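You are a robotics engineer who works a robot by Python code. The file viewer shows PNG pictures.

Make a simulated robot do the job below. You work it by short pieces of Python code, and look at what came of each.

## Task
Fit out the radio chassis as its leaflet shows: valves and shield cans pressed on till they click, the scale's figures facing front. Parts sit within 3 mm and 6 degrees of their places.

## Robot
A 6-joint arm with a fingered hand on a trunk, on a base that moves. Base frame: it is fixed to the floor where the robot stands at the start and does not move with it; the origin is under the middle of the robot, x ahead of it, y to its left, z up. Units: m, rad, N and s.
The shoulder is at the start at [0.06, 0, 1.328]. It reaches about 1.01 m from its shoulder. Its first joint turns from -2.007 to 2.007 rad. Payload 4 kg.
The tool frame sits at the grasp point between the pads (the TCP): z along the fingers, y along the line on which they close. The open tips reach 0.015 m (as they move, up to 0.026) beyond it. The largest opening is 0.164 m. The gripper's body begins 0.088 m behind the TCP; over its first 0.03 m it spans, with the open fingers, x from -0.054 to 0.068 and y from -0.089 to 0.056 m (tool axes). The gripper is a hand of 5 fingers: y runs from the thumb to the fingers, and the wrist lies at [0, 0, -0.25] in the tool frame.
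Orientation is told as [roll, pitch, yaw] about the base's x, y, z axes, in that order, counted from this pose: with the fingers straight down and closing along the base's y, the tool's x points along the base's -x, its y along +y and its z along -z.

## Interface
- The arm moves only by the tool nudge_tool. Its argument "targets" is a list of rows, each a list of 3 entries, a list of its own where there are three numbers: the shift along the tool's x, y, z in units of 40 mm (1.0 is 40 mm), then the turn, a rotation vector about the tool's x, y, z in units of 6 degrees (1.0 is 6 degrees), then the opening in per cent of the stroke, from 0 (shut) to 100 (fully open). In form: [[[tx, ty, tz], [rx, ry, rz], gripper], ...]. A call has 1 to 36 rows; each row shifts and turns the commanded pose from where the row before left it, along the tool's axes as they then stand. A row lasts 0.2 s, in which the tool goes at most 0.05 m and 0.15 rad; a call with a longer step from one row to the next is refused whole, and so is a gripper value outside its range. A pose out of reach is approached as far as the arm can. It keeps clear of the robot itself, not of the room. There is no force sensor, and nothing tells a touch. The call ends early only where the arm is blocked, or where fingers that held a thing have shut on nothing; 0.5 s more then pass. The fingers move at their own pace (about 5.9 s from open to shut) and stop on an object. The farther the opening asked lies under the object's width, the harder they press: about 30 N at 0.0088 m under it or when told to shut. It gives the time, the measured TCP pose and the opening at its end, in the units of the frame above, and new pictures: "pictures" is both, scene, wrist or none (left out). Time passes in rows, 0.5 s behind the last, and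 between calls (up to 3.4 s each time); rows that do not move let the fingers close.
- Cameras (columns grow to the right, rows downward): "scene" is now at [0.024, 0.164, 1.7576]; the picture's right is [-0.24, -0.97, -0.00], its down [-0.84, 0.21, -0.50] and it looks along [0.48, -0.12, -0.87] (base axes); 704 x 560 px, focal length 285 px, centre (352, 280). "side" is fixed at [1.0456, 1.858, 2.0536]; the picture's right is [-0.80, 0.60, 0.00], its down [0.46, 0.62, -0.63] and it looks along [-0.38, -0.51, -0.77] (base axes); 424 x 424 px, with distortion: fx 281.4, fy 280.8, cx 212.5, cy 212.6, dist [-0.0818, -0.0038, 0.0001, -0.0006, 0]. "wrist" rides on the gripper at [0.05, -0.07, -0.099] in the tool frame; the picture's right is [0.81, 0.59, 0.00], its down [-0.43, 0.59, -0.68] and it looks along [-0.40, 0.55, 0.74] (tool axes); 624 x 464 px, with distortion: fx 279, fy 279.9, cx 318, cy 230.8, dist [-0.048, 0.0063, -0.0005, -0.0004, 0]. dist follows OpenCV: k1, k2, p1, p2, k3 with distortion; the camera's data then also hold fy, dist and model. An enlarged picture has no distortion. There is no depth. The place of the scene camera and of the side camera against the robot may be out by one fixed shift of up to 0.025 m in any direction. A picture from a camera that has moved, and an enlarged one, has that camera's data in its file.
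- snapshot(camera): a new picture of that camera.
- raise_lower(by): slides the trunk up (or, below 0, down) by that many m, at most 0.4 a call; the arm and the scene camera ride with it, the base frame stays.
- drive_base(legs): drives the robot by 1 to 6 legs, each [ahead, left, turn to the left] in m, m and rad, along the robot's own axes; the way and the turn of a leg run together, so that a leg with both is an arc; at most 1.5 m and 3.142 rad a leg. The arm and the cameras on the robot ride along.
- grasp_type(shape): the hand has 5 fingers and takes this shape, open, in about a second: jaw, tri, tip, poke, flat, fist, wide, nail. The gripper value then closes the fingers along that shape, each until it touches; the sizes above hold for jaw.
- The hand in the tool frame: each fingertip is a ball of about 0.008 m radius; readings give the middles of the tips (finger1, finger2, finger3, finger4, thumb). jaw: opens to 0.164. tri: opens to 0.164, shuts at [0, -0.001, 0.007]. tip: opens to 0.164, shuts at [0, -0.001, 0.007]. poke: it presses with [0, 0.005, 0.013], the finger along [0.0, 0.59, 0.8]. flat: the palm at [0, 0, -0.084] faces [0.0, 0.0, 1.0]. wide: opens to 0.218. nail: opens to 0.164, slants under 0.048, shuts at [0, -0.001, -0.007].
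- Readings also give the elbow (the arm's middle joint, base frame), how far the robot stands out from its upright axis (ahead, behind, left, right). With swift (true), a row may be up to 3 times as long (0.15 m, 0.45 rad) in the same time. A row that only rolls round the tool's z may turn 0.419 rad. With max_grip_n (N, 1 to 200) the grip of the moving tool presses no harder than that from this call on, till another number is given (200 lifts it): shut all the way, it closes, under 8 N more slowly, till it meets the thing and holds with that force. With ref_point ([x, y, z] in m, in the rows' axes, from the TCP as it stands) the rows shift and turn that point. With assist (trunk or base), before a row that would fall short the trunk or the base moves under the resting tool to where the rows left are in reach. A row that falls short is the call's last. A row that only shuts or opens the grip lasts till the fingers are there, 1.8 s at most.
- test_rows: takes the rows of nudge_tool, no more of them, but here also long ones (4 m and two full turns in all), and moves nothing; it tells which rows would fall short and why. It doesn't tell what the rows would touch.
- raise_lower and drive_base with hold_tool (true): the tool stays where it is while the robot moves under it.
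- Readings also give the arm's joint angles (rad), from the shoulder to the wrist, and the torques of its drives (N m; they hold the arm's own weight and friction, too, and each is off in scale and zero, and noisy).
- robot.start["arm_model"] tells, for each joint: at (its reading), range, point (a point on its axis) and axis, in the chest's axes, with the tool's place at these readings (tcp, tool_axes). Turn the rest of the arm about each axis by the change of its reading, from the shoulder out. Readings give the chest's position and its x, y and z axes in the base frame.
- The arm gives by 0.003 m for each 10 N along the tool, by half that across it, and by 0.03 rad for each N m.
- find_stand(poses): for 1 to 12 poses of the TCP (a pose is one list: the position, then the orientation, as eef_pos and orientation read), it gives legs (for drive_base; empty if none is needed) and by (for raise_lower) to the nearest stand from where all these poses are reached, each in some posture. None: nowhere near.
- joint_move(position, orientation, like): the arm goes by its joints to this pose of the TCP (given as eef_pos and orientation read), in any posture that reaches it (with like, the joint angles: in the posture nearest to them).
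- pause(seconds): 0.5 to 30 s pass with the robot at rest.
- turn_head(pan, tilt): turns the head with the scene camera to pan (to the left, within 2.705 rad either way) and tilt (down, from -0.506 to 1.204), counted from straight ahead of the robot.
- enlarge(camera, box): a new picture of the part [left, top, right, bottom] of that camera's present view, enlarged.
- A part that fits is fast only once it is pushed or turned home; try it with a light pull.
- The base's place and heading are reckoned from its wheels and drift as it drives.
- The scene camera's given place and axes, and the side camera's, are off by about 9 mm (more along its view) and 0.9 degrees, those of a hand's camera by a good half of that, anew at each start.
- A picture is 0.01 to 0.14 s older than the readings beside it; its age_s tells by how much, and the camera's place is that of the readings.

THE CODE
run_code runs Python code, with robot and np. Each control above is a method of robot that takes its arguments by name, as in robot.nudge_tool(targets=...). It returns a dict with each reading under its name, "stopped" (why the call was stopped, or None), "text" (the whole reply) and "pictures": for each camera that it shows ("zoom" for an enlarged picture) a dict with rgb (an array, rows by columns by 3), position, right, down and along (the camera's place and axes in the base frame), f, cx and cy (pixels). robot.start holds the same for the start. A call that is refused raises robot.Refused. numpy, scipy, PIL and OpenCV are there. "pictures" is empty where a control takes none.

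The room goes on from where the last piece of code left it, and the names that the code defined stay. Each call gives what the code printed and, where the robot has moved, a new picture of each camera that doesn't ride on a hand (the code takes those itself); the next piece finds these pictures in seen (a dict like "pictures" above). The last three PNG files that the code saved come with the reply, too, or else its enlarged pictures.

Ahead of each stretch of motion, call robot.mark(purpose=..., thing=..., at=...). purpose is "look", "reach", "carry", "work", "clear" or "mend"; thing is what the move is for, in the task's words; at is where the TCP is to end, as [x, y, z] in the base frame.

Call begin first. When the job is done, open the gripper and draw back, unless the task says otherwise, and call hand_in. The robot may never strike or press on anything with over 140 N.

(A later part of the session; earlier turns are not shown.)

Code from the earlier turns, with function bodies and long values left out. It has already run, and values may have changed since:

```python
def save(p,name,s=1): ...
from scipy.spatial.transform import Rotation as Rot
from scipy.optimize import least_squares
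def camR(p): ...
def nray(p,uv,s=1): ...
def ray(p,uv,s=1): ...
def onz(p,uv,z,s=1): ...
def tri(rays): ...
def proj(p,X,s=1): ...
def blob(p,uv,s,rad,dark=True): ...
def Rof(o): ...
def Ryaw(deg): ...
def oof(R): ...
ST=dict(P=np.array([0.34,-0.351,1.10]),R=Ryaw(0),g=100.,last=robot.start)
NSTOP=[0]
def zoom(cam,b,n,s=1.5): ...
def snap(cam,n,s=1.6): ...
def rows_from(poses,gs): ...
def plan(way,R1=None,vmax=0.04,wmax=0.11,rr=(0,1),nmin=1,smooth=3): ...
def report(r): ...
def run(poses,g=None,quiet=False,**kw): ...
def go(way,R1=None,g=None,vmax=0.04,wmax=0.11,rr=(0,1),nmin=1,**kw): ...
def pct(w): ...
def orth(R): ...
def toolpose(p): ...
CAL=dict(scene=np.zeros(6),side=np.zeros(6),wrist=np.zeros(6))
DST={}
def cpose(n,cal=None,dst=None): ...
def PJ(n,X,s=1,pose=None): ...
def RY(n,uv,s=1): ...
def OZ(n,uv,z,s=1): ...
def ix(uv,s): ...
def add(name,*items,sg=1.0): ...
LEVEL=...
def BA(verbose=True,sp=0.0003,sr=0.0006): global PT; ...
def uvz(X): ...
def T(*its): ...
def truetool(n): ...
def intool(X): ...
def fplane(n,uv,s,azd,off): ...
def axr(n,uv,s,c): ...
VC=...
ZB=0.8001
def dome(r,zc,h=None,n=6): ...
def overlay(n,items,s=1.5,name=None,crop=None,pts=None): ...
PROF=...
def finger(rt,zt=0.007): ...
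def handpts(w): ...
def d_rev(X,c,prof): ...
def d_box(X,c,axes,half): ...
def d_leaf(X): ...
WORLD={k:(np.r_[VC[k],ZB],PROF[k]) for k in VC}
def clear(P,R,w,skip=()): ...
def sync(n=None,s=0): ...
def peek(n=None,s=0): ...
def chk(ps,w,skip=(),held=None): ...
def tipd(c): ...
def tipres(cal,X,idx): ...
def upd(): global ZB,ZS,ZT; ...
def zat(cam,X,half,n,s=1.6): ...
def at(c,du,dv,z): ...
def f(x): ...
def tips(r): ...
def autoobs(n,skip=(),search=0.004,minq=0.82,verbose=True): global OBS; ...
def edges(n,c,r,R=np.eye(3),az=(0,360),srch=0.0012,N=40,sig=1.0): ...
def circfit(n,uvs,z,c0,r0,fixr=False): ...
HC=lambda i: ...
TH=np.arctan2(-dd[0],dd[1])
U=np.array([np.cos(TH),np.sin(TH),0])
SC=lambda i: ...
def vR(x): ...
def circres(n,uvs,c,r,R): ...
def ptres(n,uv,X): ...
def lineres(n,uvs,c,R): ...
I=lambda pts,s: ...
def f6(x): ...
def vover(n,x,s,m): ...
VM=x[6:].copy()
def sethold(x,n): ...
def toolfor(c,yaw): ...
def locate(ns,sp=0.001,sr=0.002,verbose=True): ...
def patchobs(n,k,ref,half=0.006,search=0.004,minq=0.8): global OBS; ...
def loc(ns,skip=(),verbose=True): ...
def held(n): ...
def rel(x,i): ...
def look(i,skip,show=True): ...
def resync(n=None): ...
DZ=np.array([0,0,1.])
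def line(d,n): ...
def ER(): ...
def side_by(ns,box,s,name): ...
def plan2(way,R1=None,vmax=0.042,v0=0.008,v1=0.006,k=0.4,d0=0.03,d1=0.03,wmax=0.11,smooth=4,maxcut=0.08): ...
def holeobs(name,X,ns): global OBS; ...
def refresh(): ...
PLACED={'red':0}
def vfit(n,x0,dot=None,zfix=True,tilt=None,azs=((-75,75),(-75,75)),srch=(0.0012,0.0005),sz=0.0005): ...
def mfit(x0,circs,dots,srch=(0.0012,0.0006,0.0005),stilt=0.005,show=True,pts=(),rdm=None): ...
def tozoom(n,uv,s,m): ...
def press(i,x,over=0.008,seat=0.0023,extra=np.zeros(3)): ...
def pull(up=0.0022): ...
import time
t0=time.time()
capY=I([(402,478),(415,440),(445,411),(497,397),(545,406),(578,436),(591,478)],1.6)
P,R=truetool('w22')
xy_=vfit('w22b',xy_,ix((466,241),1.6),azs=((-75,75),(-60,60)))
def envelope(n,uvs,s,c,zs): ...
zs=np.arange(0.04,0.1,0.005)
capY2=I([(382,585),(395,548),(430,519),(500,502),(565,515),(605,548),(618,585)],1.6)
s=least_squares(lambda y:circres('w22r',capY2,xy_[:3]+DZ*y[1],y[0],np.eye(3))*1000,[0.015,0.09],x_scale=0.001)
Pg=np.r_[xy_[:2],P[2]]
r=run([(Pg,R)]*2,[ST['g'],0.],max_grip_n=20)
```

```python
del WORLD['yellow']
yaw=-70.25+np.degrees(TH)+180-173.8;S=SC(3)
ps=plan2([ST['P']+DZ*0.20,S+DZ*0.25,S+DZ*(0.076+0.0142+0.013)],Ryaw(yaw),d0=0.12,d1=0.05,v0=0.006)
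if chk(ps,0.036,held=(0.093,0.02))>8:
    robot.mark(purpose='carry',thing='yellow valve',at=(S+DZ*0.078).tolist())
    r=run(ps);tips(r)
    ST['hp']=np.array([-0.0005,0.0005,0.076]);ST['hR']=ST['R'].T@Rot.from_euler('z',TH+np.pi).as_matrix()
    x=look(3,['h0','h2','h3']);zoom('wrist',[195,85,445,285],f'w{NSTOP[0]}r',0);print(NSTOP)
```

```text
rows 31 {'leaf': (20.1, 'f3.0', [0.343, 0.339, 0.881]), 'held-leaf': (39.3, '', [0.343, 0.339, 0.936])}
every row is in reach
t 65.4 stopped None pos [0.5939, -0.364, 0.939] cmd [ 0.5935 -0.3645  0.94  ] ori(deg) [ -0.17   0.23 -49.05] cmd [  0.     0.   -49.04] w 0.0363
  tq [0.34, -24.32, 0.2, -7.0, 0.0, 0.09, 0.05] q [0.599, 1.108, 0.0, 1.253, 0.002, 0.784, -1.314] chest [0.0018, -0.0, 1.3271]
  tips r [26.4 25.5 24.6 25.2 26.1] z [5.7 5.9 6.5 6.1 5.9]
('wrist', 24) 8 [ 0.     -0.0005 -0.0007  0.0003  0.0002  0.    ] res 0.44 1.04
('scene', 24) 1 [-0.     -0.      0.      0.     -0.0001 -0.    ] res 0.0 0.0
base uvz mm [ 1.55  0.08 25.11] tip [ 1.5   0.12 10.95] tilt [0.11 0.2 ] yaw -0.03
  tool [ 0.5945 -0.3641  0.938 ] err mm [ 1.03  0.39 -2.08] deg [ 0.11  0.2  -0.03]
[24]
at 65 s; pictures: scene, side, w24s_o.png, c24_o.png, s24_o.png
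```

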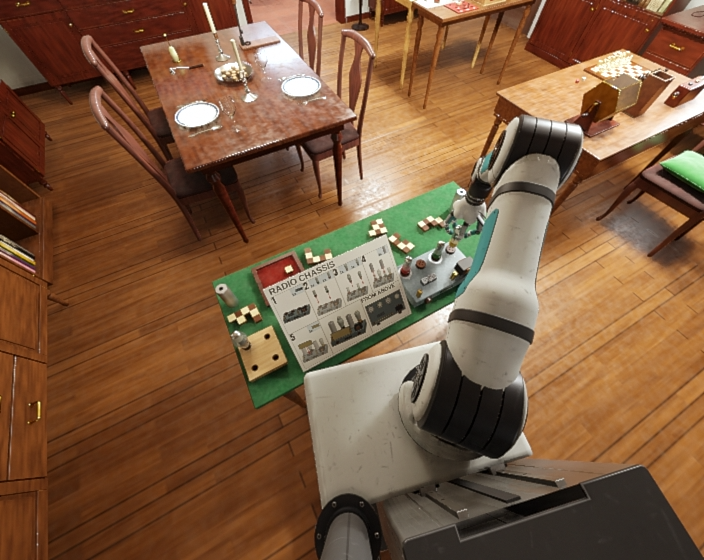

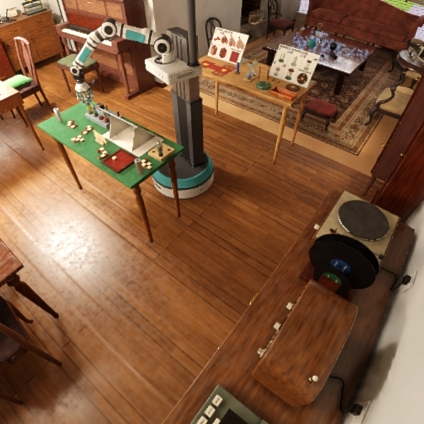

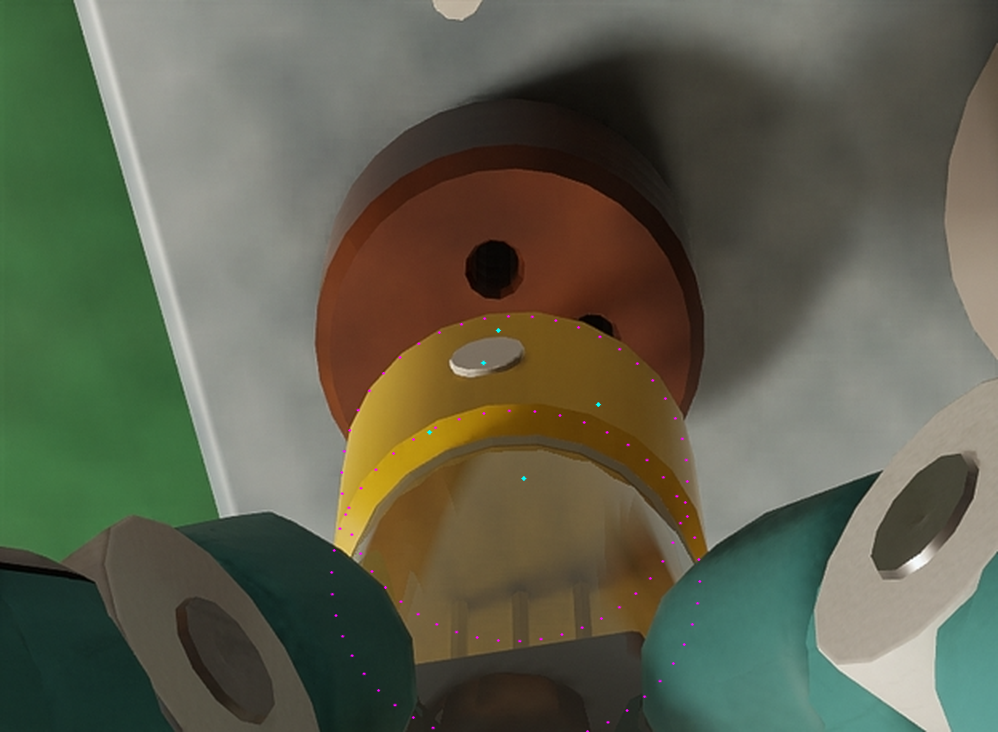

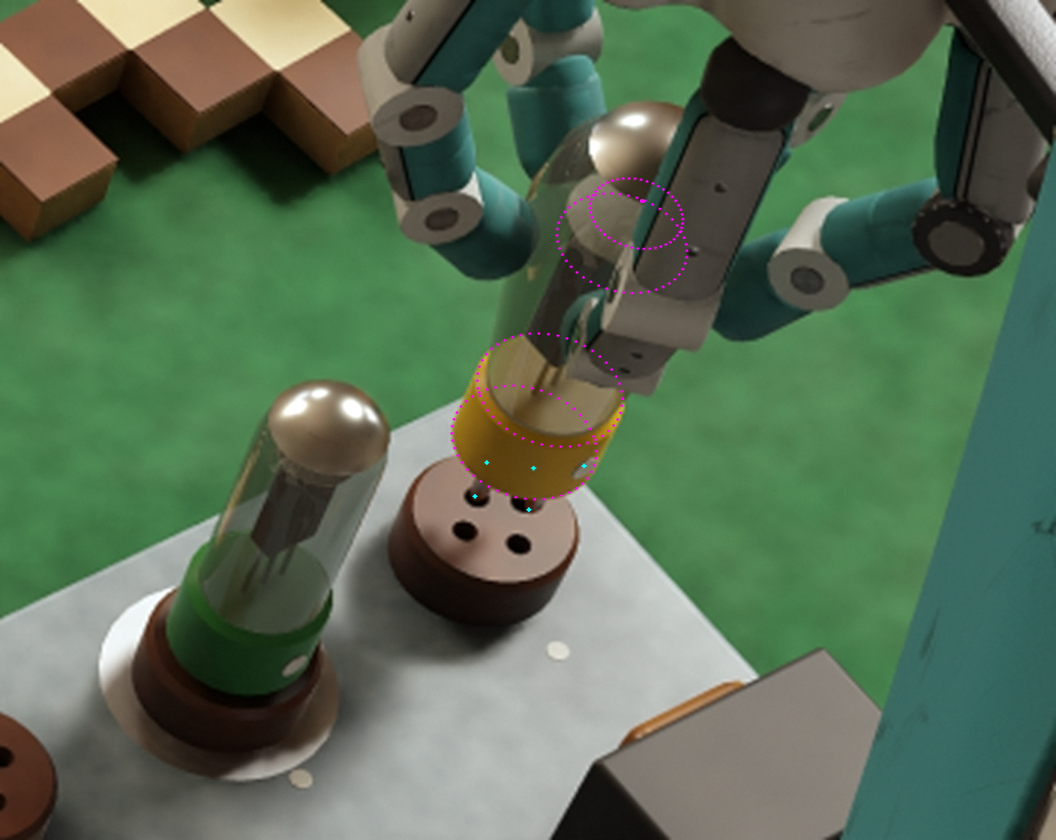

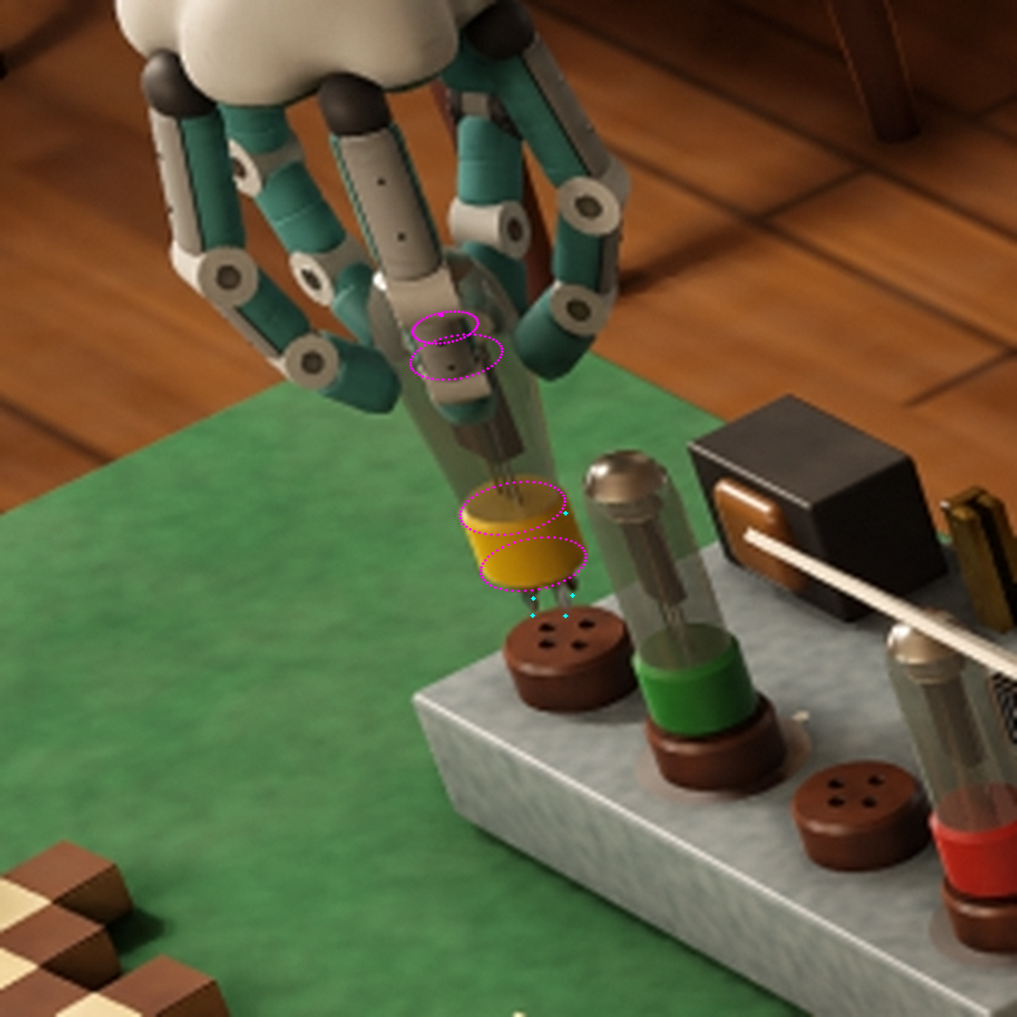

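```python
k=24
loc([f'w{k}a',f'w{k}c',f'w{k}d',f'w{k}s'],skip=['h0','h2','h31','h32','h33'],verbose=False);loc([f'c{k}'],skip=['h0','h2','h32','h33'],verbose=False)
circs=[(f'w{k}s',VM[0],0,(-70,70),0.5),(f'w{k}s',VM[1],VM[2],(-60,60),0.5),(f'c{k}',VM[0],0,(-80,80),0.3),(f's{k}',VM[0],0,(-85,85),0.2),(f'w{k}r',0.0141,0.0927,(-70,70),0.3)]
x=mfit(held('w24a'),circs,[(f'w{k}s',ix((486,356),1.6),3),(f'c{k}',ix((584,468),1.5),1)]);rel(x,3)
P,R=truetool('w24a');print(R.T@(x[:3]-P),R.T@vR(x)[:,2])
print([uvz(SC(i)-SC(0))*1000 for i in range(4)])
if np.abs(x[3:5]).max()<0.04 and np.linalg.norm(x[:3]-held('w24a')[:3])<0.002:
    x[3:5]*=0.7;sethold(x,'w24a')
    Pt,Rt=toolfor(SC(3)+DZ*(0.0142+0.002),TH+np.pi)
    r=run(plan2([Pt],Rt,v0=0.006,v1=0.004));x=look(3,['h0','h2','h3'])
```

```text
('wrist', 24) 10 [-0.     -0.0007 -0.0006  0.0001  0.0004  0.0006] res 0.43 1.04
('scene', 24) 3 [-0.0001 -0.     -0.0001  0.0001 -0.0001  0.0002] res 0.46 0.86
mfit [ 0.594  -0.3638  0.8627] [  0.01   0.5  195.28] [(30, -0.06, 0.06), (30, 0.09, 0.09), (29, -0.06, 0.06), (24, -0.01, 0.07), (30, -0.03, 0.03), (2, 0.2, 0.2), (2, 0.01, 0.31)]
base uvz mm [ 0.71  0.6  25.84] tip [ 0.6   0.63 11.67] tilt [0.01 0.5 ] yaw 0.26
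[ 0.0003 -0.      0.0751] [-0.0018  0.0055 -1.    ]
[array([0., 0., 0.]), array([  0.0463, -69.9247,   0.0604]), array([   0.1896, -139.8521,    0.0646]), array([   0.2955, -209.857 ,    0.0129])]
t 66.1 stopped None pos [0.5921, -0.3642, 0.9288] cmd [ 0.5935 -0.3649  0.9281] ori(deg) [  0.23  -0.06 -49.16] cmd [  0.2   -0.   -49.34] w 0.0363
  tq [0.33, -25.3, -0.29, -6.8, 0.0, -0.13, 0.09] q [0.604, 1.124, 0.0, 1.253, 0.005, 0.761, -1.321] chest [0.002, -0.0002, 1.3271]
('wrist', 25) 8 [ 0.0002 -0.0003 -0.0001 -0.0001 -0.0002 -0.0006] res 0.64 2.14
('scene', 25) 1 [-0.  0.  0. -0. -0.  0.] res 0.0 0.0
base uvz mm [-0.86 -0.27 15.49] tip [-0.87 -0.26  1.32] tilt [0.01 0.06] yaw 0.29
  tool [ 0.5928 -0.3654  0.9274] err mm [-0.68 -0.49 -0.71] deg [0.01 0.06 0.29]
at 66 s; pictures: scene, side, w25s_o.png, c25_o.png, s25_o.png
```

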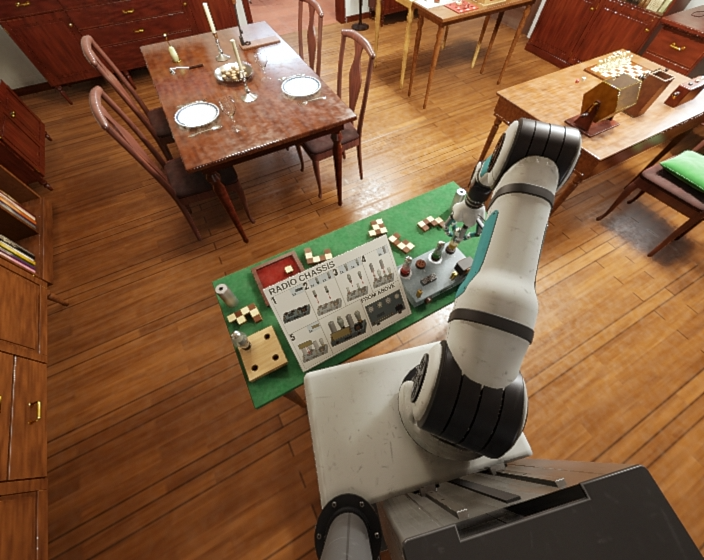

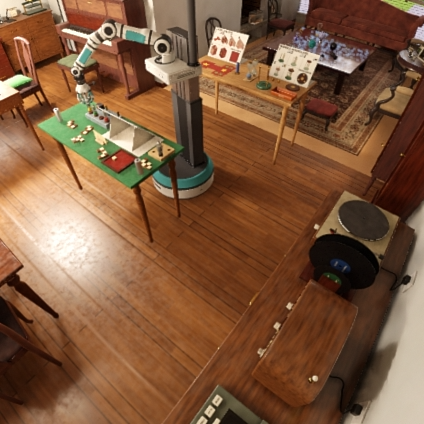

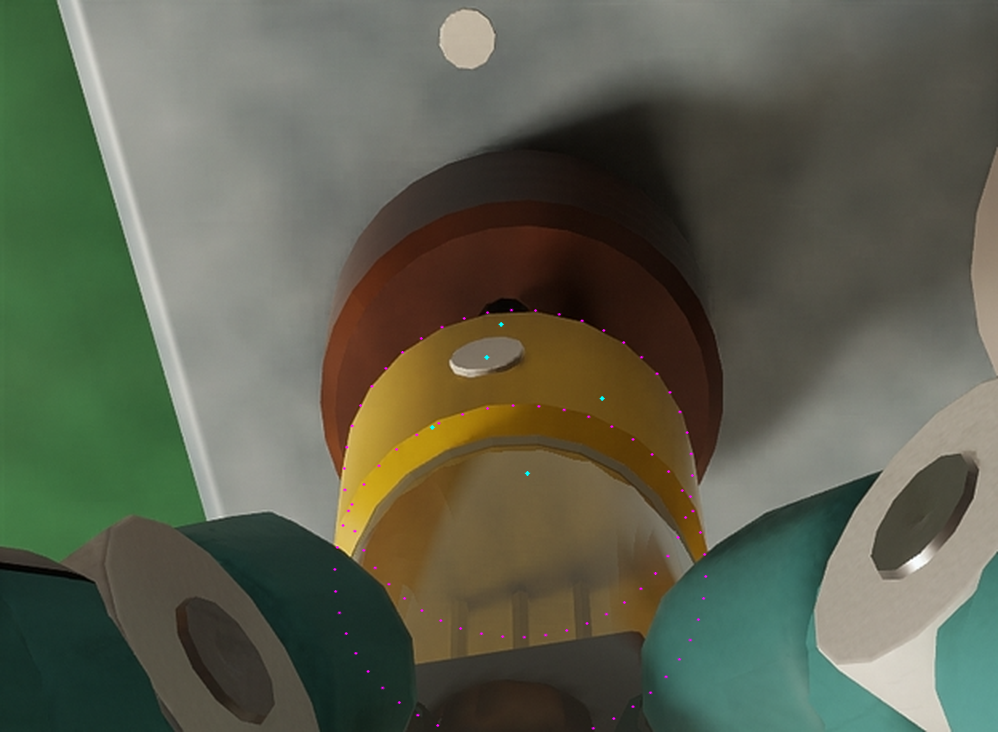

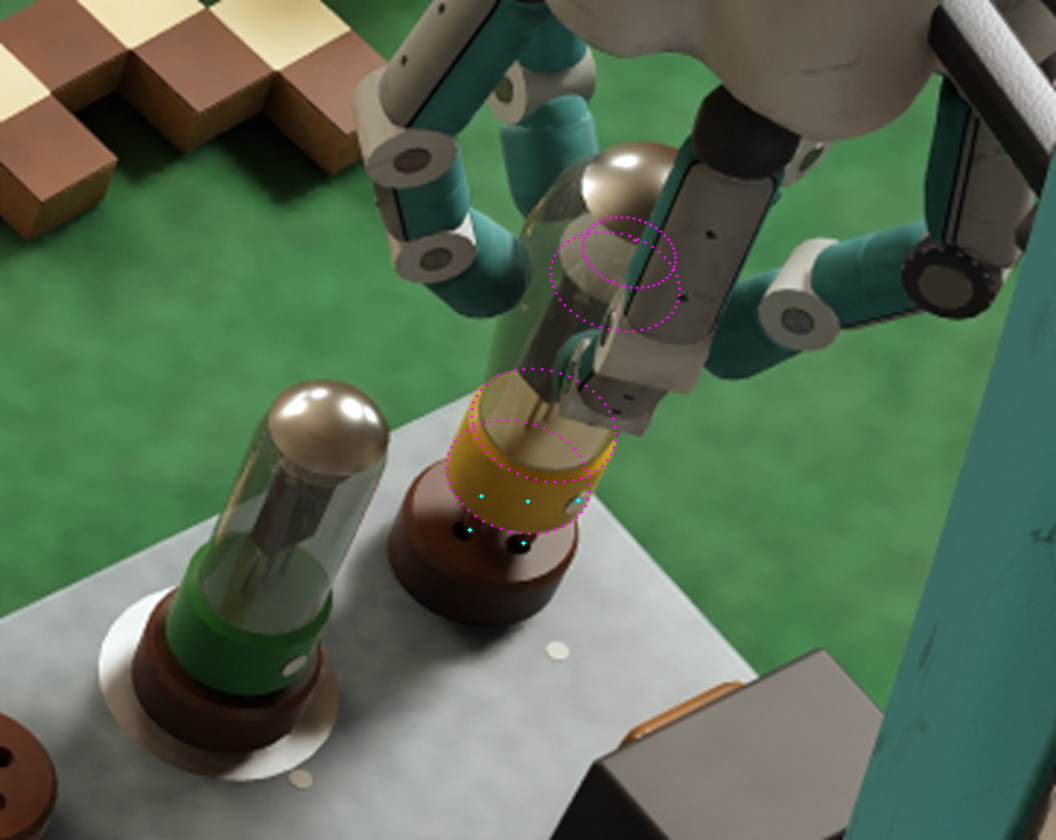

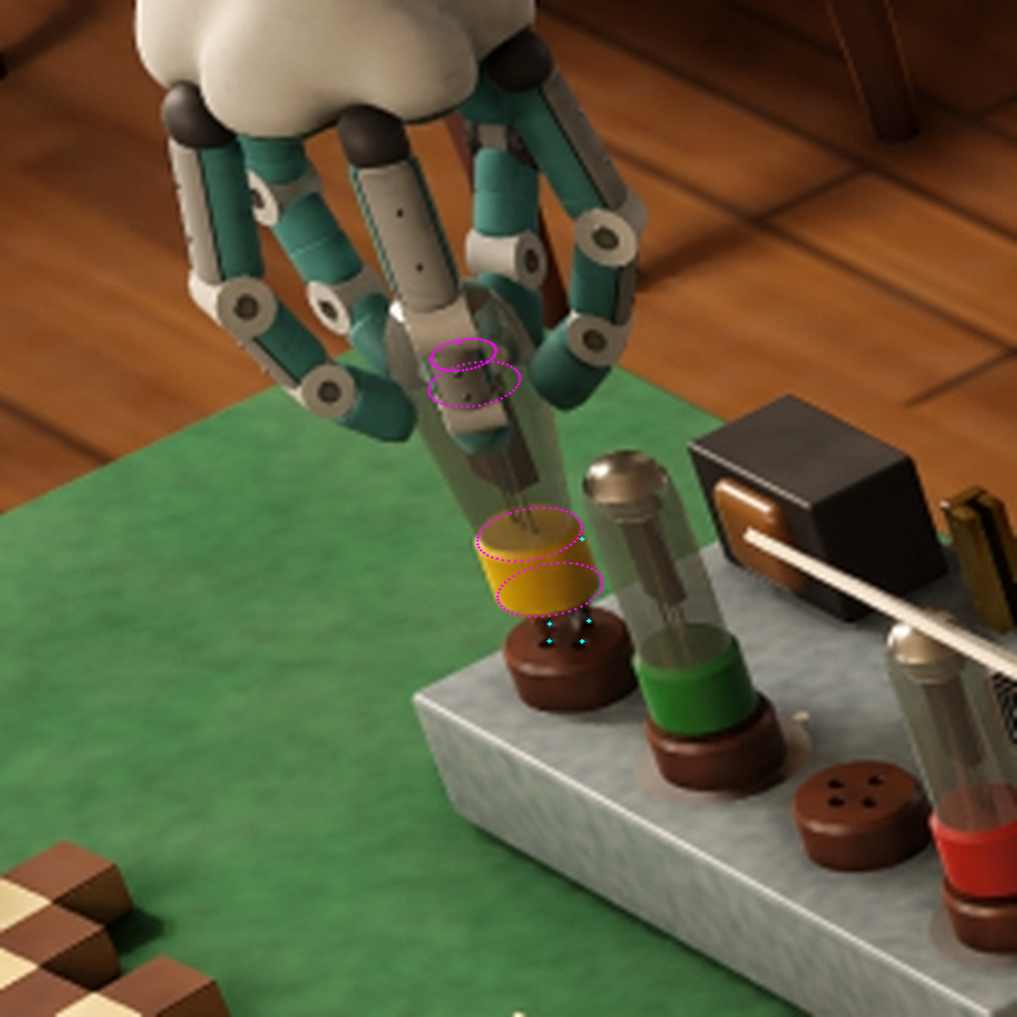

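```python
robot.mark(purpose='work',thing='yellow valve',at=(SC(3)+DZ*0.0775).tolist())
r=press(3,x,over=0.0085,extra=-U*0.0002);tips(r);x=look(3,['h0','h2','h3'])
```

```text
t 67.9 stopped None pos [0.5924, -0.3647, 0.9154] cmd [ 0.5925 -0.3644  0.9057] ori(deg) [  0.11  -0.17 -49.1 ] cmd [  0.16   0.05 -49.05] w 0.0358
  tq [-1.54, -17.61, -0.22, -4.71, 0.25, -1.34, 0.04] q [0.6, 1.161, 0.0, 1.227, 0.002, 0.75, -1.316] chest [-0.0002, -0.0009, 1.3278]
  tips r [25.2 25.8 23.6 24.4 24.3] z [6.  6.5 5.7 5.6 6.3]
('wrist', 26) 9 [ 0.0008 -0.001  -0.0001  0.0006 -0.0006  0.0001] res 0.58 1.83
('scene', 26) 1 [-0.      0.      0.     -0.0001 -0.0001  0.    ] res 0.0 0.0
base uvz mm [-0.22 -0.3   1.7 ] tip [ -0.22  -0.35 -12.47] tilt [-0.22 -0.06] yaw 0.28
  tool [ 0.5933 -0.365   0.9136] err mm [ 0.74 -0.57  7.9 ] deg [-0.22 -0.12 -0.01]
at 68 s; pictures: scene, side, w26s_o.png, c26_o.png, s26_o.png
```

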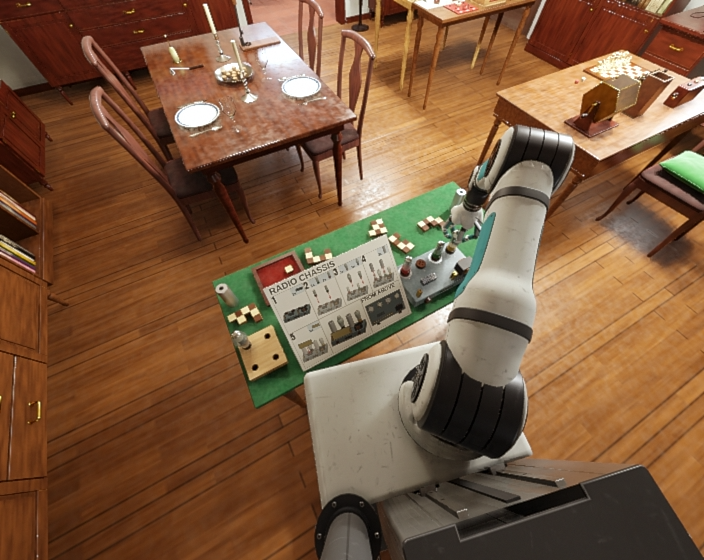

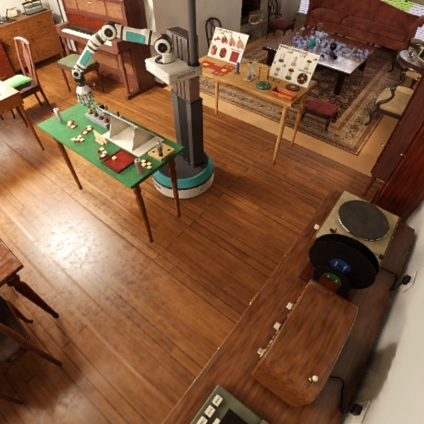

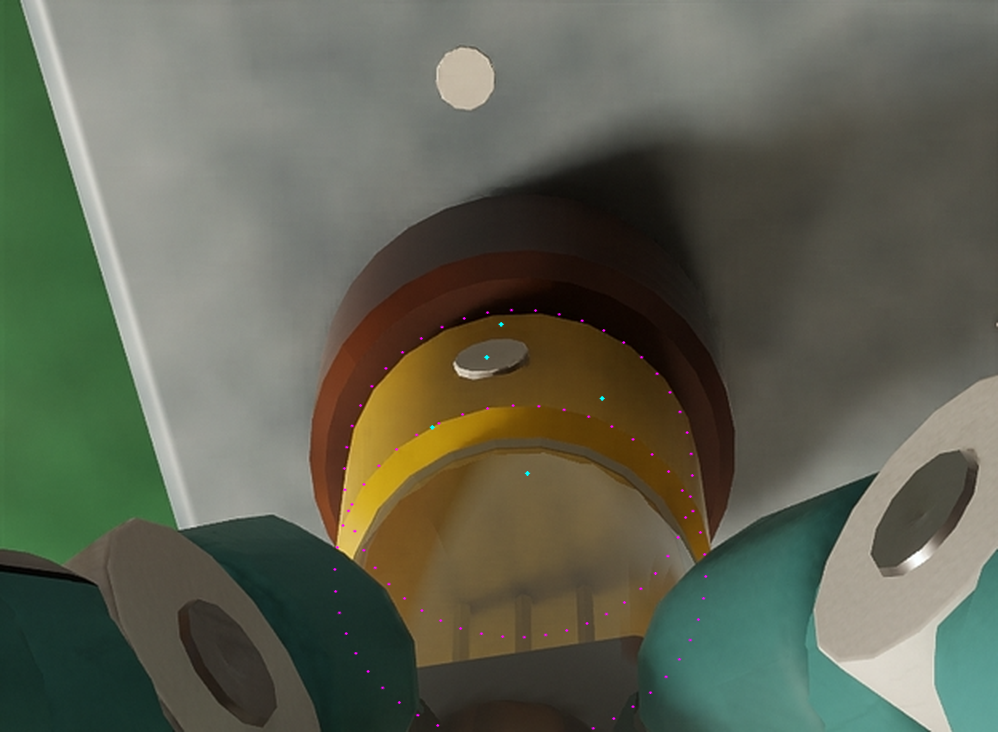

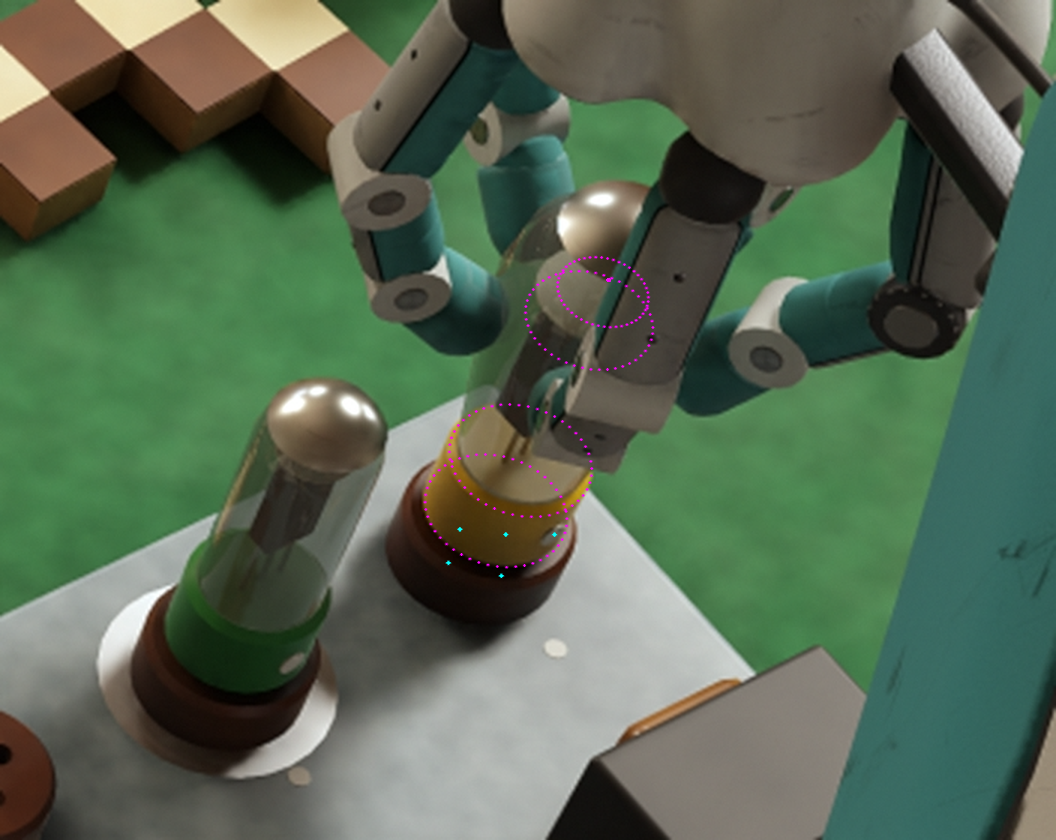

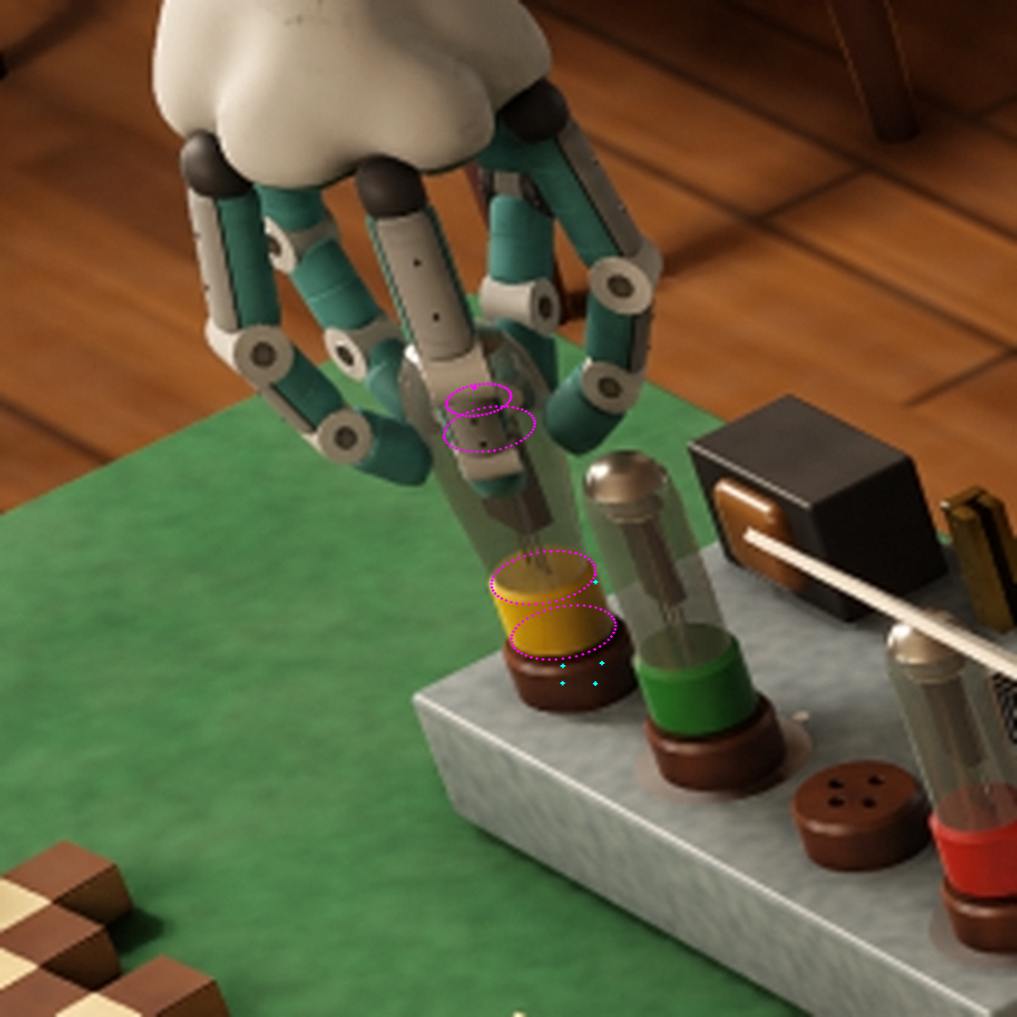

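```python
r=pull(0.0024);tips(r);x=look(3,['h0','h2','h3'],show=False);k=NSTOP[0]
side_by([f's{k-1}',f's{k}'],(185,205,285,305),5,'cmp_s.png')
side_by([f'w{k-1}s',f'w{k}s'],(130,20,510,380),1.35,'cmp_w.png')
```

```text
t 68.7 stopped None pos [0.5919, -0.3654, 0.9157] cmd [ 0.5934 -0.365   0.9166] ori(deg) [  0.     0.17 -49.1 ] cmd [  0.16   0.05 -49.05] w 0.0359
  tq [-0.28, -28.4, -0.39, -9.32, 0.16, -0.95, -0.01] q [0.6, 1.154, 0.0, 1.234, 0.002, 0.754, -1.318] chest [0.0023, -0.0008, 1.3262]
  tips r [25.2 25.8 24.1 24.4 25.8] z [6.  6.5 6.1 5.6 6.3]
('wrist', 27) 9 [ 0.0015  0.0004 -0.0007 -0.0008 -0.      0.0004] res 0.63 1.28
('scene', 27) 1 [-0.      0.      0.     -0.0001 -0.0001  0.    ] res 0.0 0.0
base uvz mm [-0.53  0.04  2.49] tip [ -0.59   0.04 -11.68] tilt [-0.07  0.23] yaw 0.28
  tool [ 0.5933 -0.3649  0.9144] err mm [-0.12  0.05 -2.21] deg [-0.07  0.17 -0.01]
at 69 s; pictures: scene, side, cmp_s.png, cmp_w.png
```

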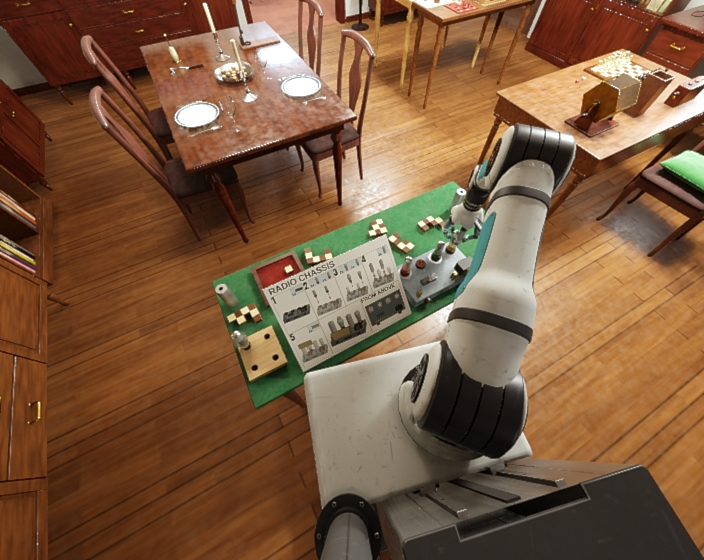

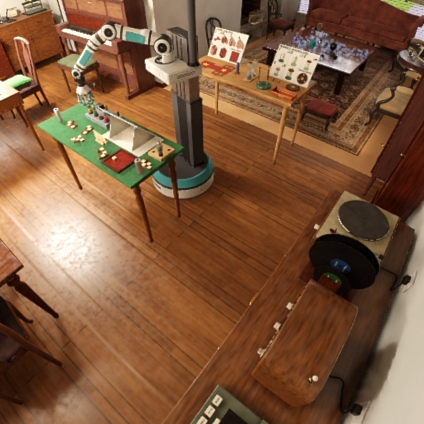

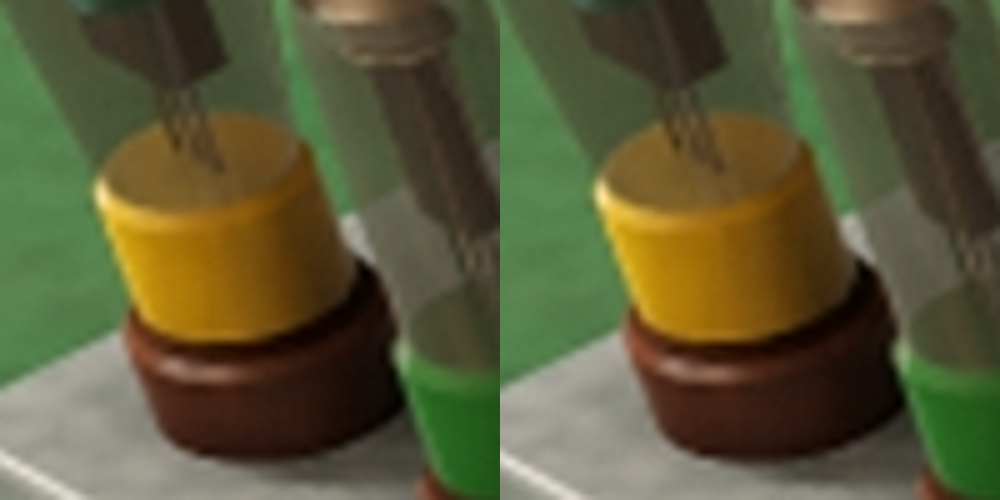

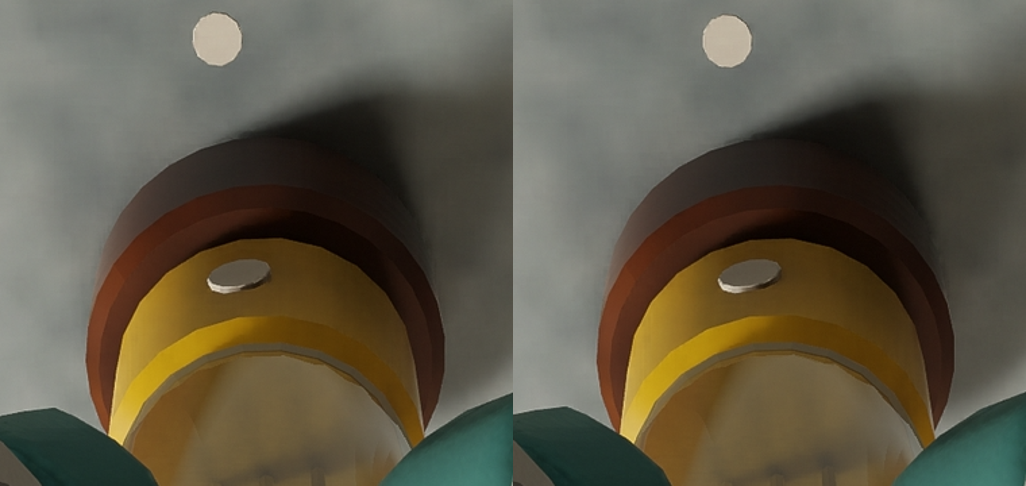

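```python
PLACED['yellow']=3;refresh()
robot.mark(purpose='clear',thing='yellow valve',at=(ST['P']+DZ*0.04).tolist())
r=run([(ST['P'],ST['R'])],pct(0.051));tips(r)
G=np.r_[VC['black'],ZB]
ps=plan2([ST['P']+DZ*0.16,G+[0,0,0.275],G+[0,0,0.142]],Ryaw(30),d0=0.06,d1=0.06)
m=min(chk(ps[:3],0.050),chk(ps,0.056))
if m>2 and r['grip_width']>0.046:
    robot.mark(purpose='reach',thing='black valve',at=(G+DZ*0.077).tolist())
    r=run(ps,pct(0.056));tips(r);k=NSTOP[0];peek(f'w{k}',1.6);print(k)
    zoom('wrist',[195,30,445,250],f'w{k}r',0);overlay(f'w{k}r',[WORLD['black']],1.6,pts=[PT['holeR'],PT['holeG'],PT['dotK'],PT['blkBR']])
    zoom('wrist',[265,70,372,150],f'w{k}b',1.6)
```

```text
t 70.2 stopped None pos [0.5932, -0.3647, 0.9198] cmd [ 0.5934 -0.365   0.9166] ori(deg) [  0.23  -0.17 -49.1 ] cmd [  0.16   0.05 -49.05] w 0.0524
  tq [0.62, -24.32, -0.06, -7.01, 0.06, -0.01, 0.05] q [0.6, 1.147, 0.0, 1.236, 0.005, 0.754, -1.319] chest [0.0025, -0.0005, 1.3266]
  tips r [34.7 34.  33.6 33.1 33.7] z [7.1 6.5 6.5 6.  6.8]
rows 3 {'leaf': (202.2, 'f2.0', [0.593, -0.365, 0.92]), 'yellow': (3.6, 'f2.2', [0.593, -0.365, 0.92])}
every row is in reach
rows 30 {'leaf': (59.2, 'th.0', [0.403, 0.429, 0.941]), 'yellow': (6.6, 'f2.2', [0.593, -0.365, 0.92])}
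every row is in reach
t 77.1 stopped None pos [0.4062, 0.4285, 0.9414] cmd [0.4031 0.4287 0.9411] ori(deg) [-0.34 -0.17 29.91] cmd [-0.  0. 30.] w 0.0558
  tq [-0.01, -21.67, -0.1, -5.52, 0.05, -0.18, 0.05] q [-0.894, 0.901, 0.0, 1.682, -0.009, 0.553, -1.192] chest [0.0021, 0.0032, 1.3281]
  tips r [35.9 35.9 36.1 36.3 36. ] z [6.7 5.2 7.3 5.9 6.7]
  true [0.4065 0.4291 0.9403] [-0.32 -0.15 29.91] err mm [ 3.4  0.3 -0.8] deg [-0.21 -0.29 -0.09]
29
at 77 s; pictures: scene, side, w29.png, w29r_o.png, w29b.png
```

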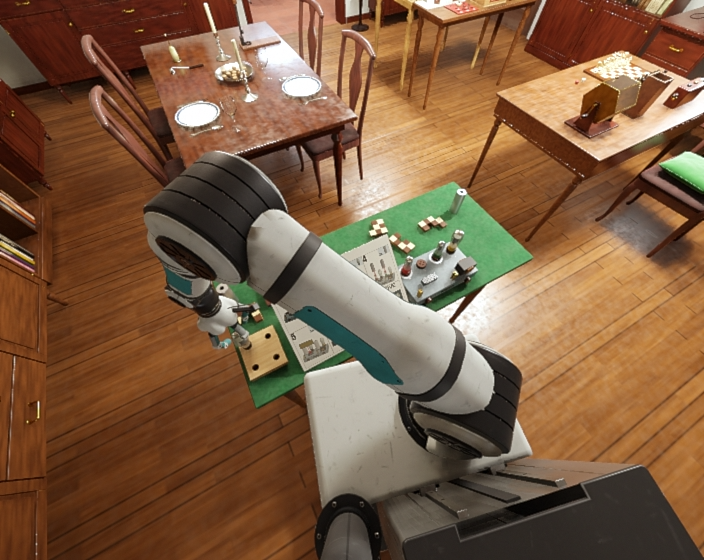

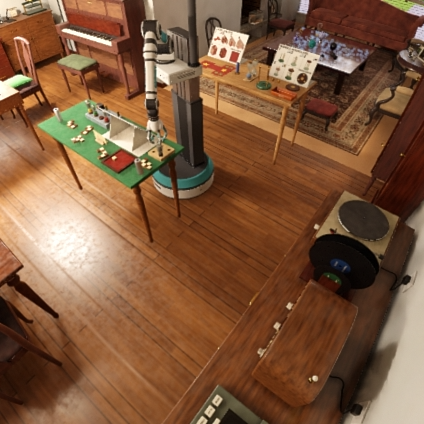

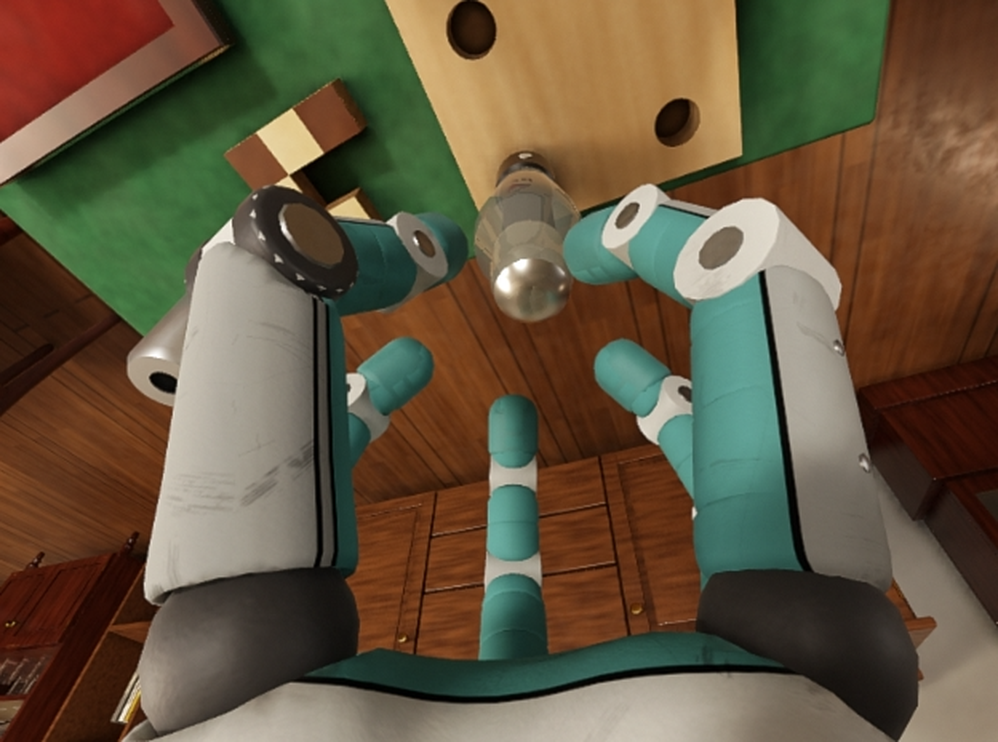

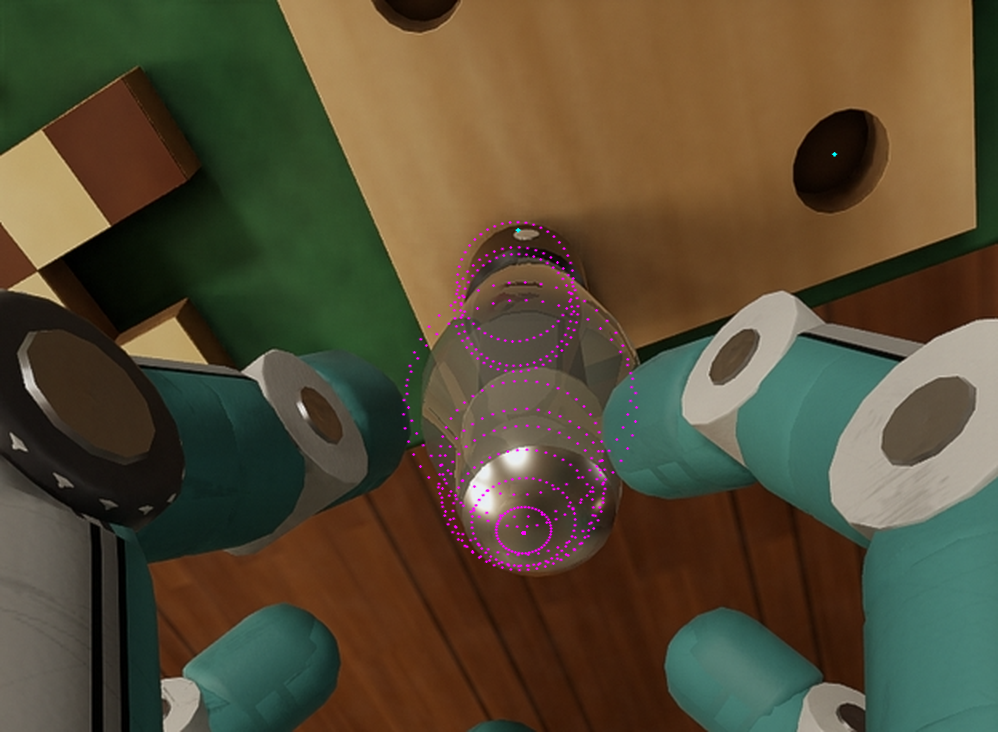

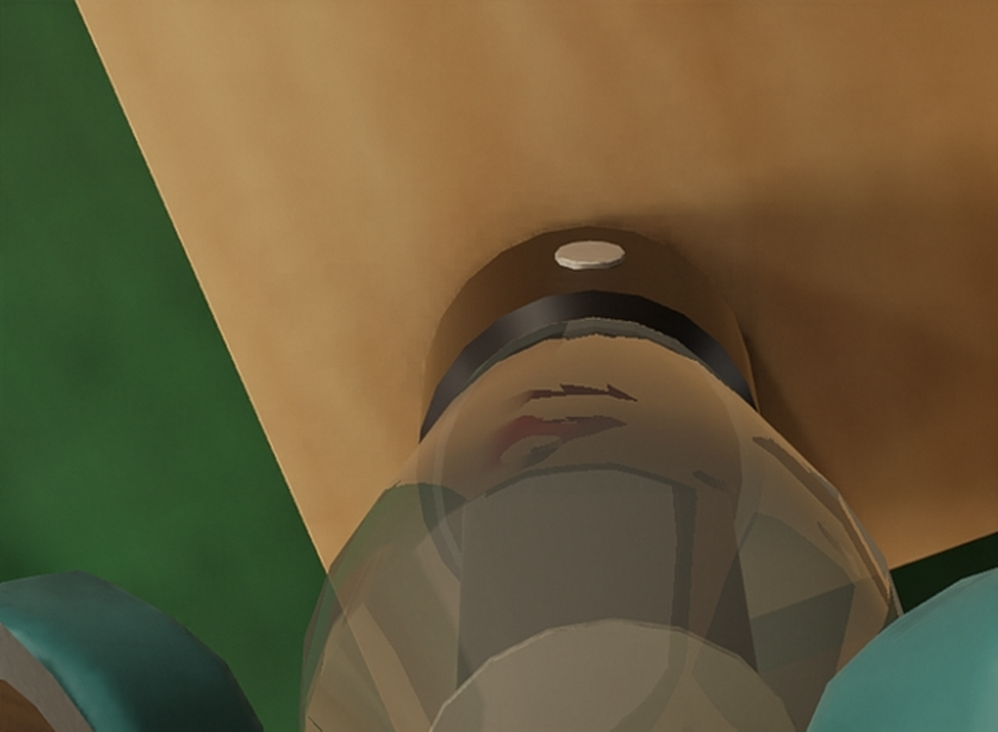

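```python
zoom('wrist',[250,0,470,165],'w29h',0);zoom('wrist',[50,30,290,270],'w29l',0)
holeobs('holeG',PT['holeG']+[-0.0015,0.001,0],['w29h']);holeobs('holeR',PT['holeR']+[-0.0015,0.001,0],['w29h'])
add('dotK',('w29b',(590,254),1.6));add('blkFL',('w29r',(975,227),1.6),sg=1.5);add('ck6',('w29r',(186,179),1.6));add('ck7',('w29r',(111,225),1.6));add('ck8',('w29r',(37,270),1.6))
BA(0,sp=0.0011,sr=0.002);upd();refresh();print(CAL['wrist'],ZB,ZS,truetool('w29')[0],VC,DST[('wrist',29)])
c0=OZ('w29b',(590,254),ZB+0.0122,1.6)-0.0155*np.array([np.cos(np.radians(267)),np.sin(np.radians(267)),0])
xk=vfit('w29b',[*c0[:2],ZB+0.0026,0,0,np.radians(267)],ix((590,254),1.6),azs=((-70,50),(-65,65)))
vover('w29b',xk,1.6,VM)
if np.linalg.norm(xk[:2]-VC['black'])<0.0025:
    resync('w29');G=np.r_[xk[:2],ZB];WORLD['black']=(G,PROF['black'])
    ps=plan2([G+DZ*0.118,G+DZ*0.078],Ryaw(31),v0=0.012,v1=0.006)
    if chk(ps,0.055)>2.5:
        r=run(ps);peek('w30',0)
        zoom('wrist',[175,85,465,325],'w30r',1.6);zoom('wrist',[265,105,372,185],'w30b',1.6)
```

```text
w29h [0.3236 0.4086 0.7991] 0.0111 0.039
w29h [0.4189 0.3621 0.7991] 0.0111 0.044
[-0.0022  0.0017 -0.0001  0.0034  0.0035 -0.0053] 0.7993852015874171 0.8370781643953304 [0.4077 0.428  0.9407] {'red': array([0.4214, 0.3616]), 'black': array([0.4026, 0.4288]), 'green': array([0.325 , 0.4079]), 'yellow': array([0.3437, 0.3397])} [-0.0011 -0.0004 -0.0009  0.0007 -0.001  -0.0002]
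vfit [0.4017 0.4277 0.802 ] [  0.     0.   265.37] med 0.063 dot res [0.   0.07] 40 40
rows 5 {'leaf': (44.7, 'cam', [0.402, 0.428, 0.877]), 'black': (4.5, 'f2.2', [0.402, 0.428, 0.882])}
every row is in reach
t 78.7 stopped None pos [0.3999, 0.4282, 0.8778] cmd [0.4017 0.4277 0.8774] ori(deg) [ 0.06 -0.17 30.94] cmd [ 0.  0. 31.] w 0.0558
  tq [0.45, -21.83, -0.09, -5.06, -0.02, -0.08, -0.01] q [-0.901, 1.042, 0.0, 1.625, -0.002, 0.468, -1.206] chest [0.002, 0.0033, 1.3281]
  true [0.4004 0.428  0.8766] [-0.05 -0.18 30.73] err mm [-1.3  0.4 -0.8] deg [ 0.05 -0.18 -0.27]
at 79 s; pictures: scene, side, w29b_o.png, w30r.png, w30b.png
```

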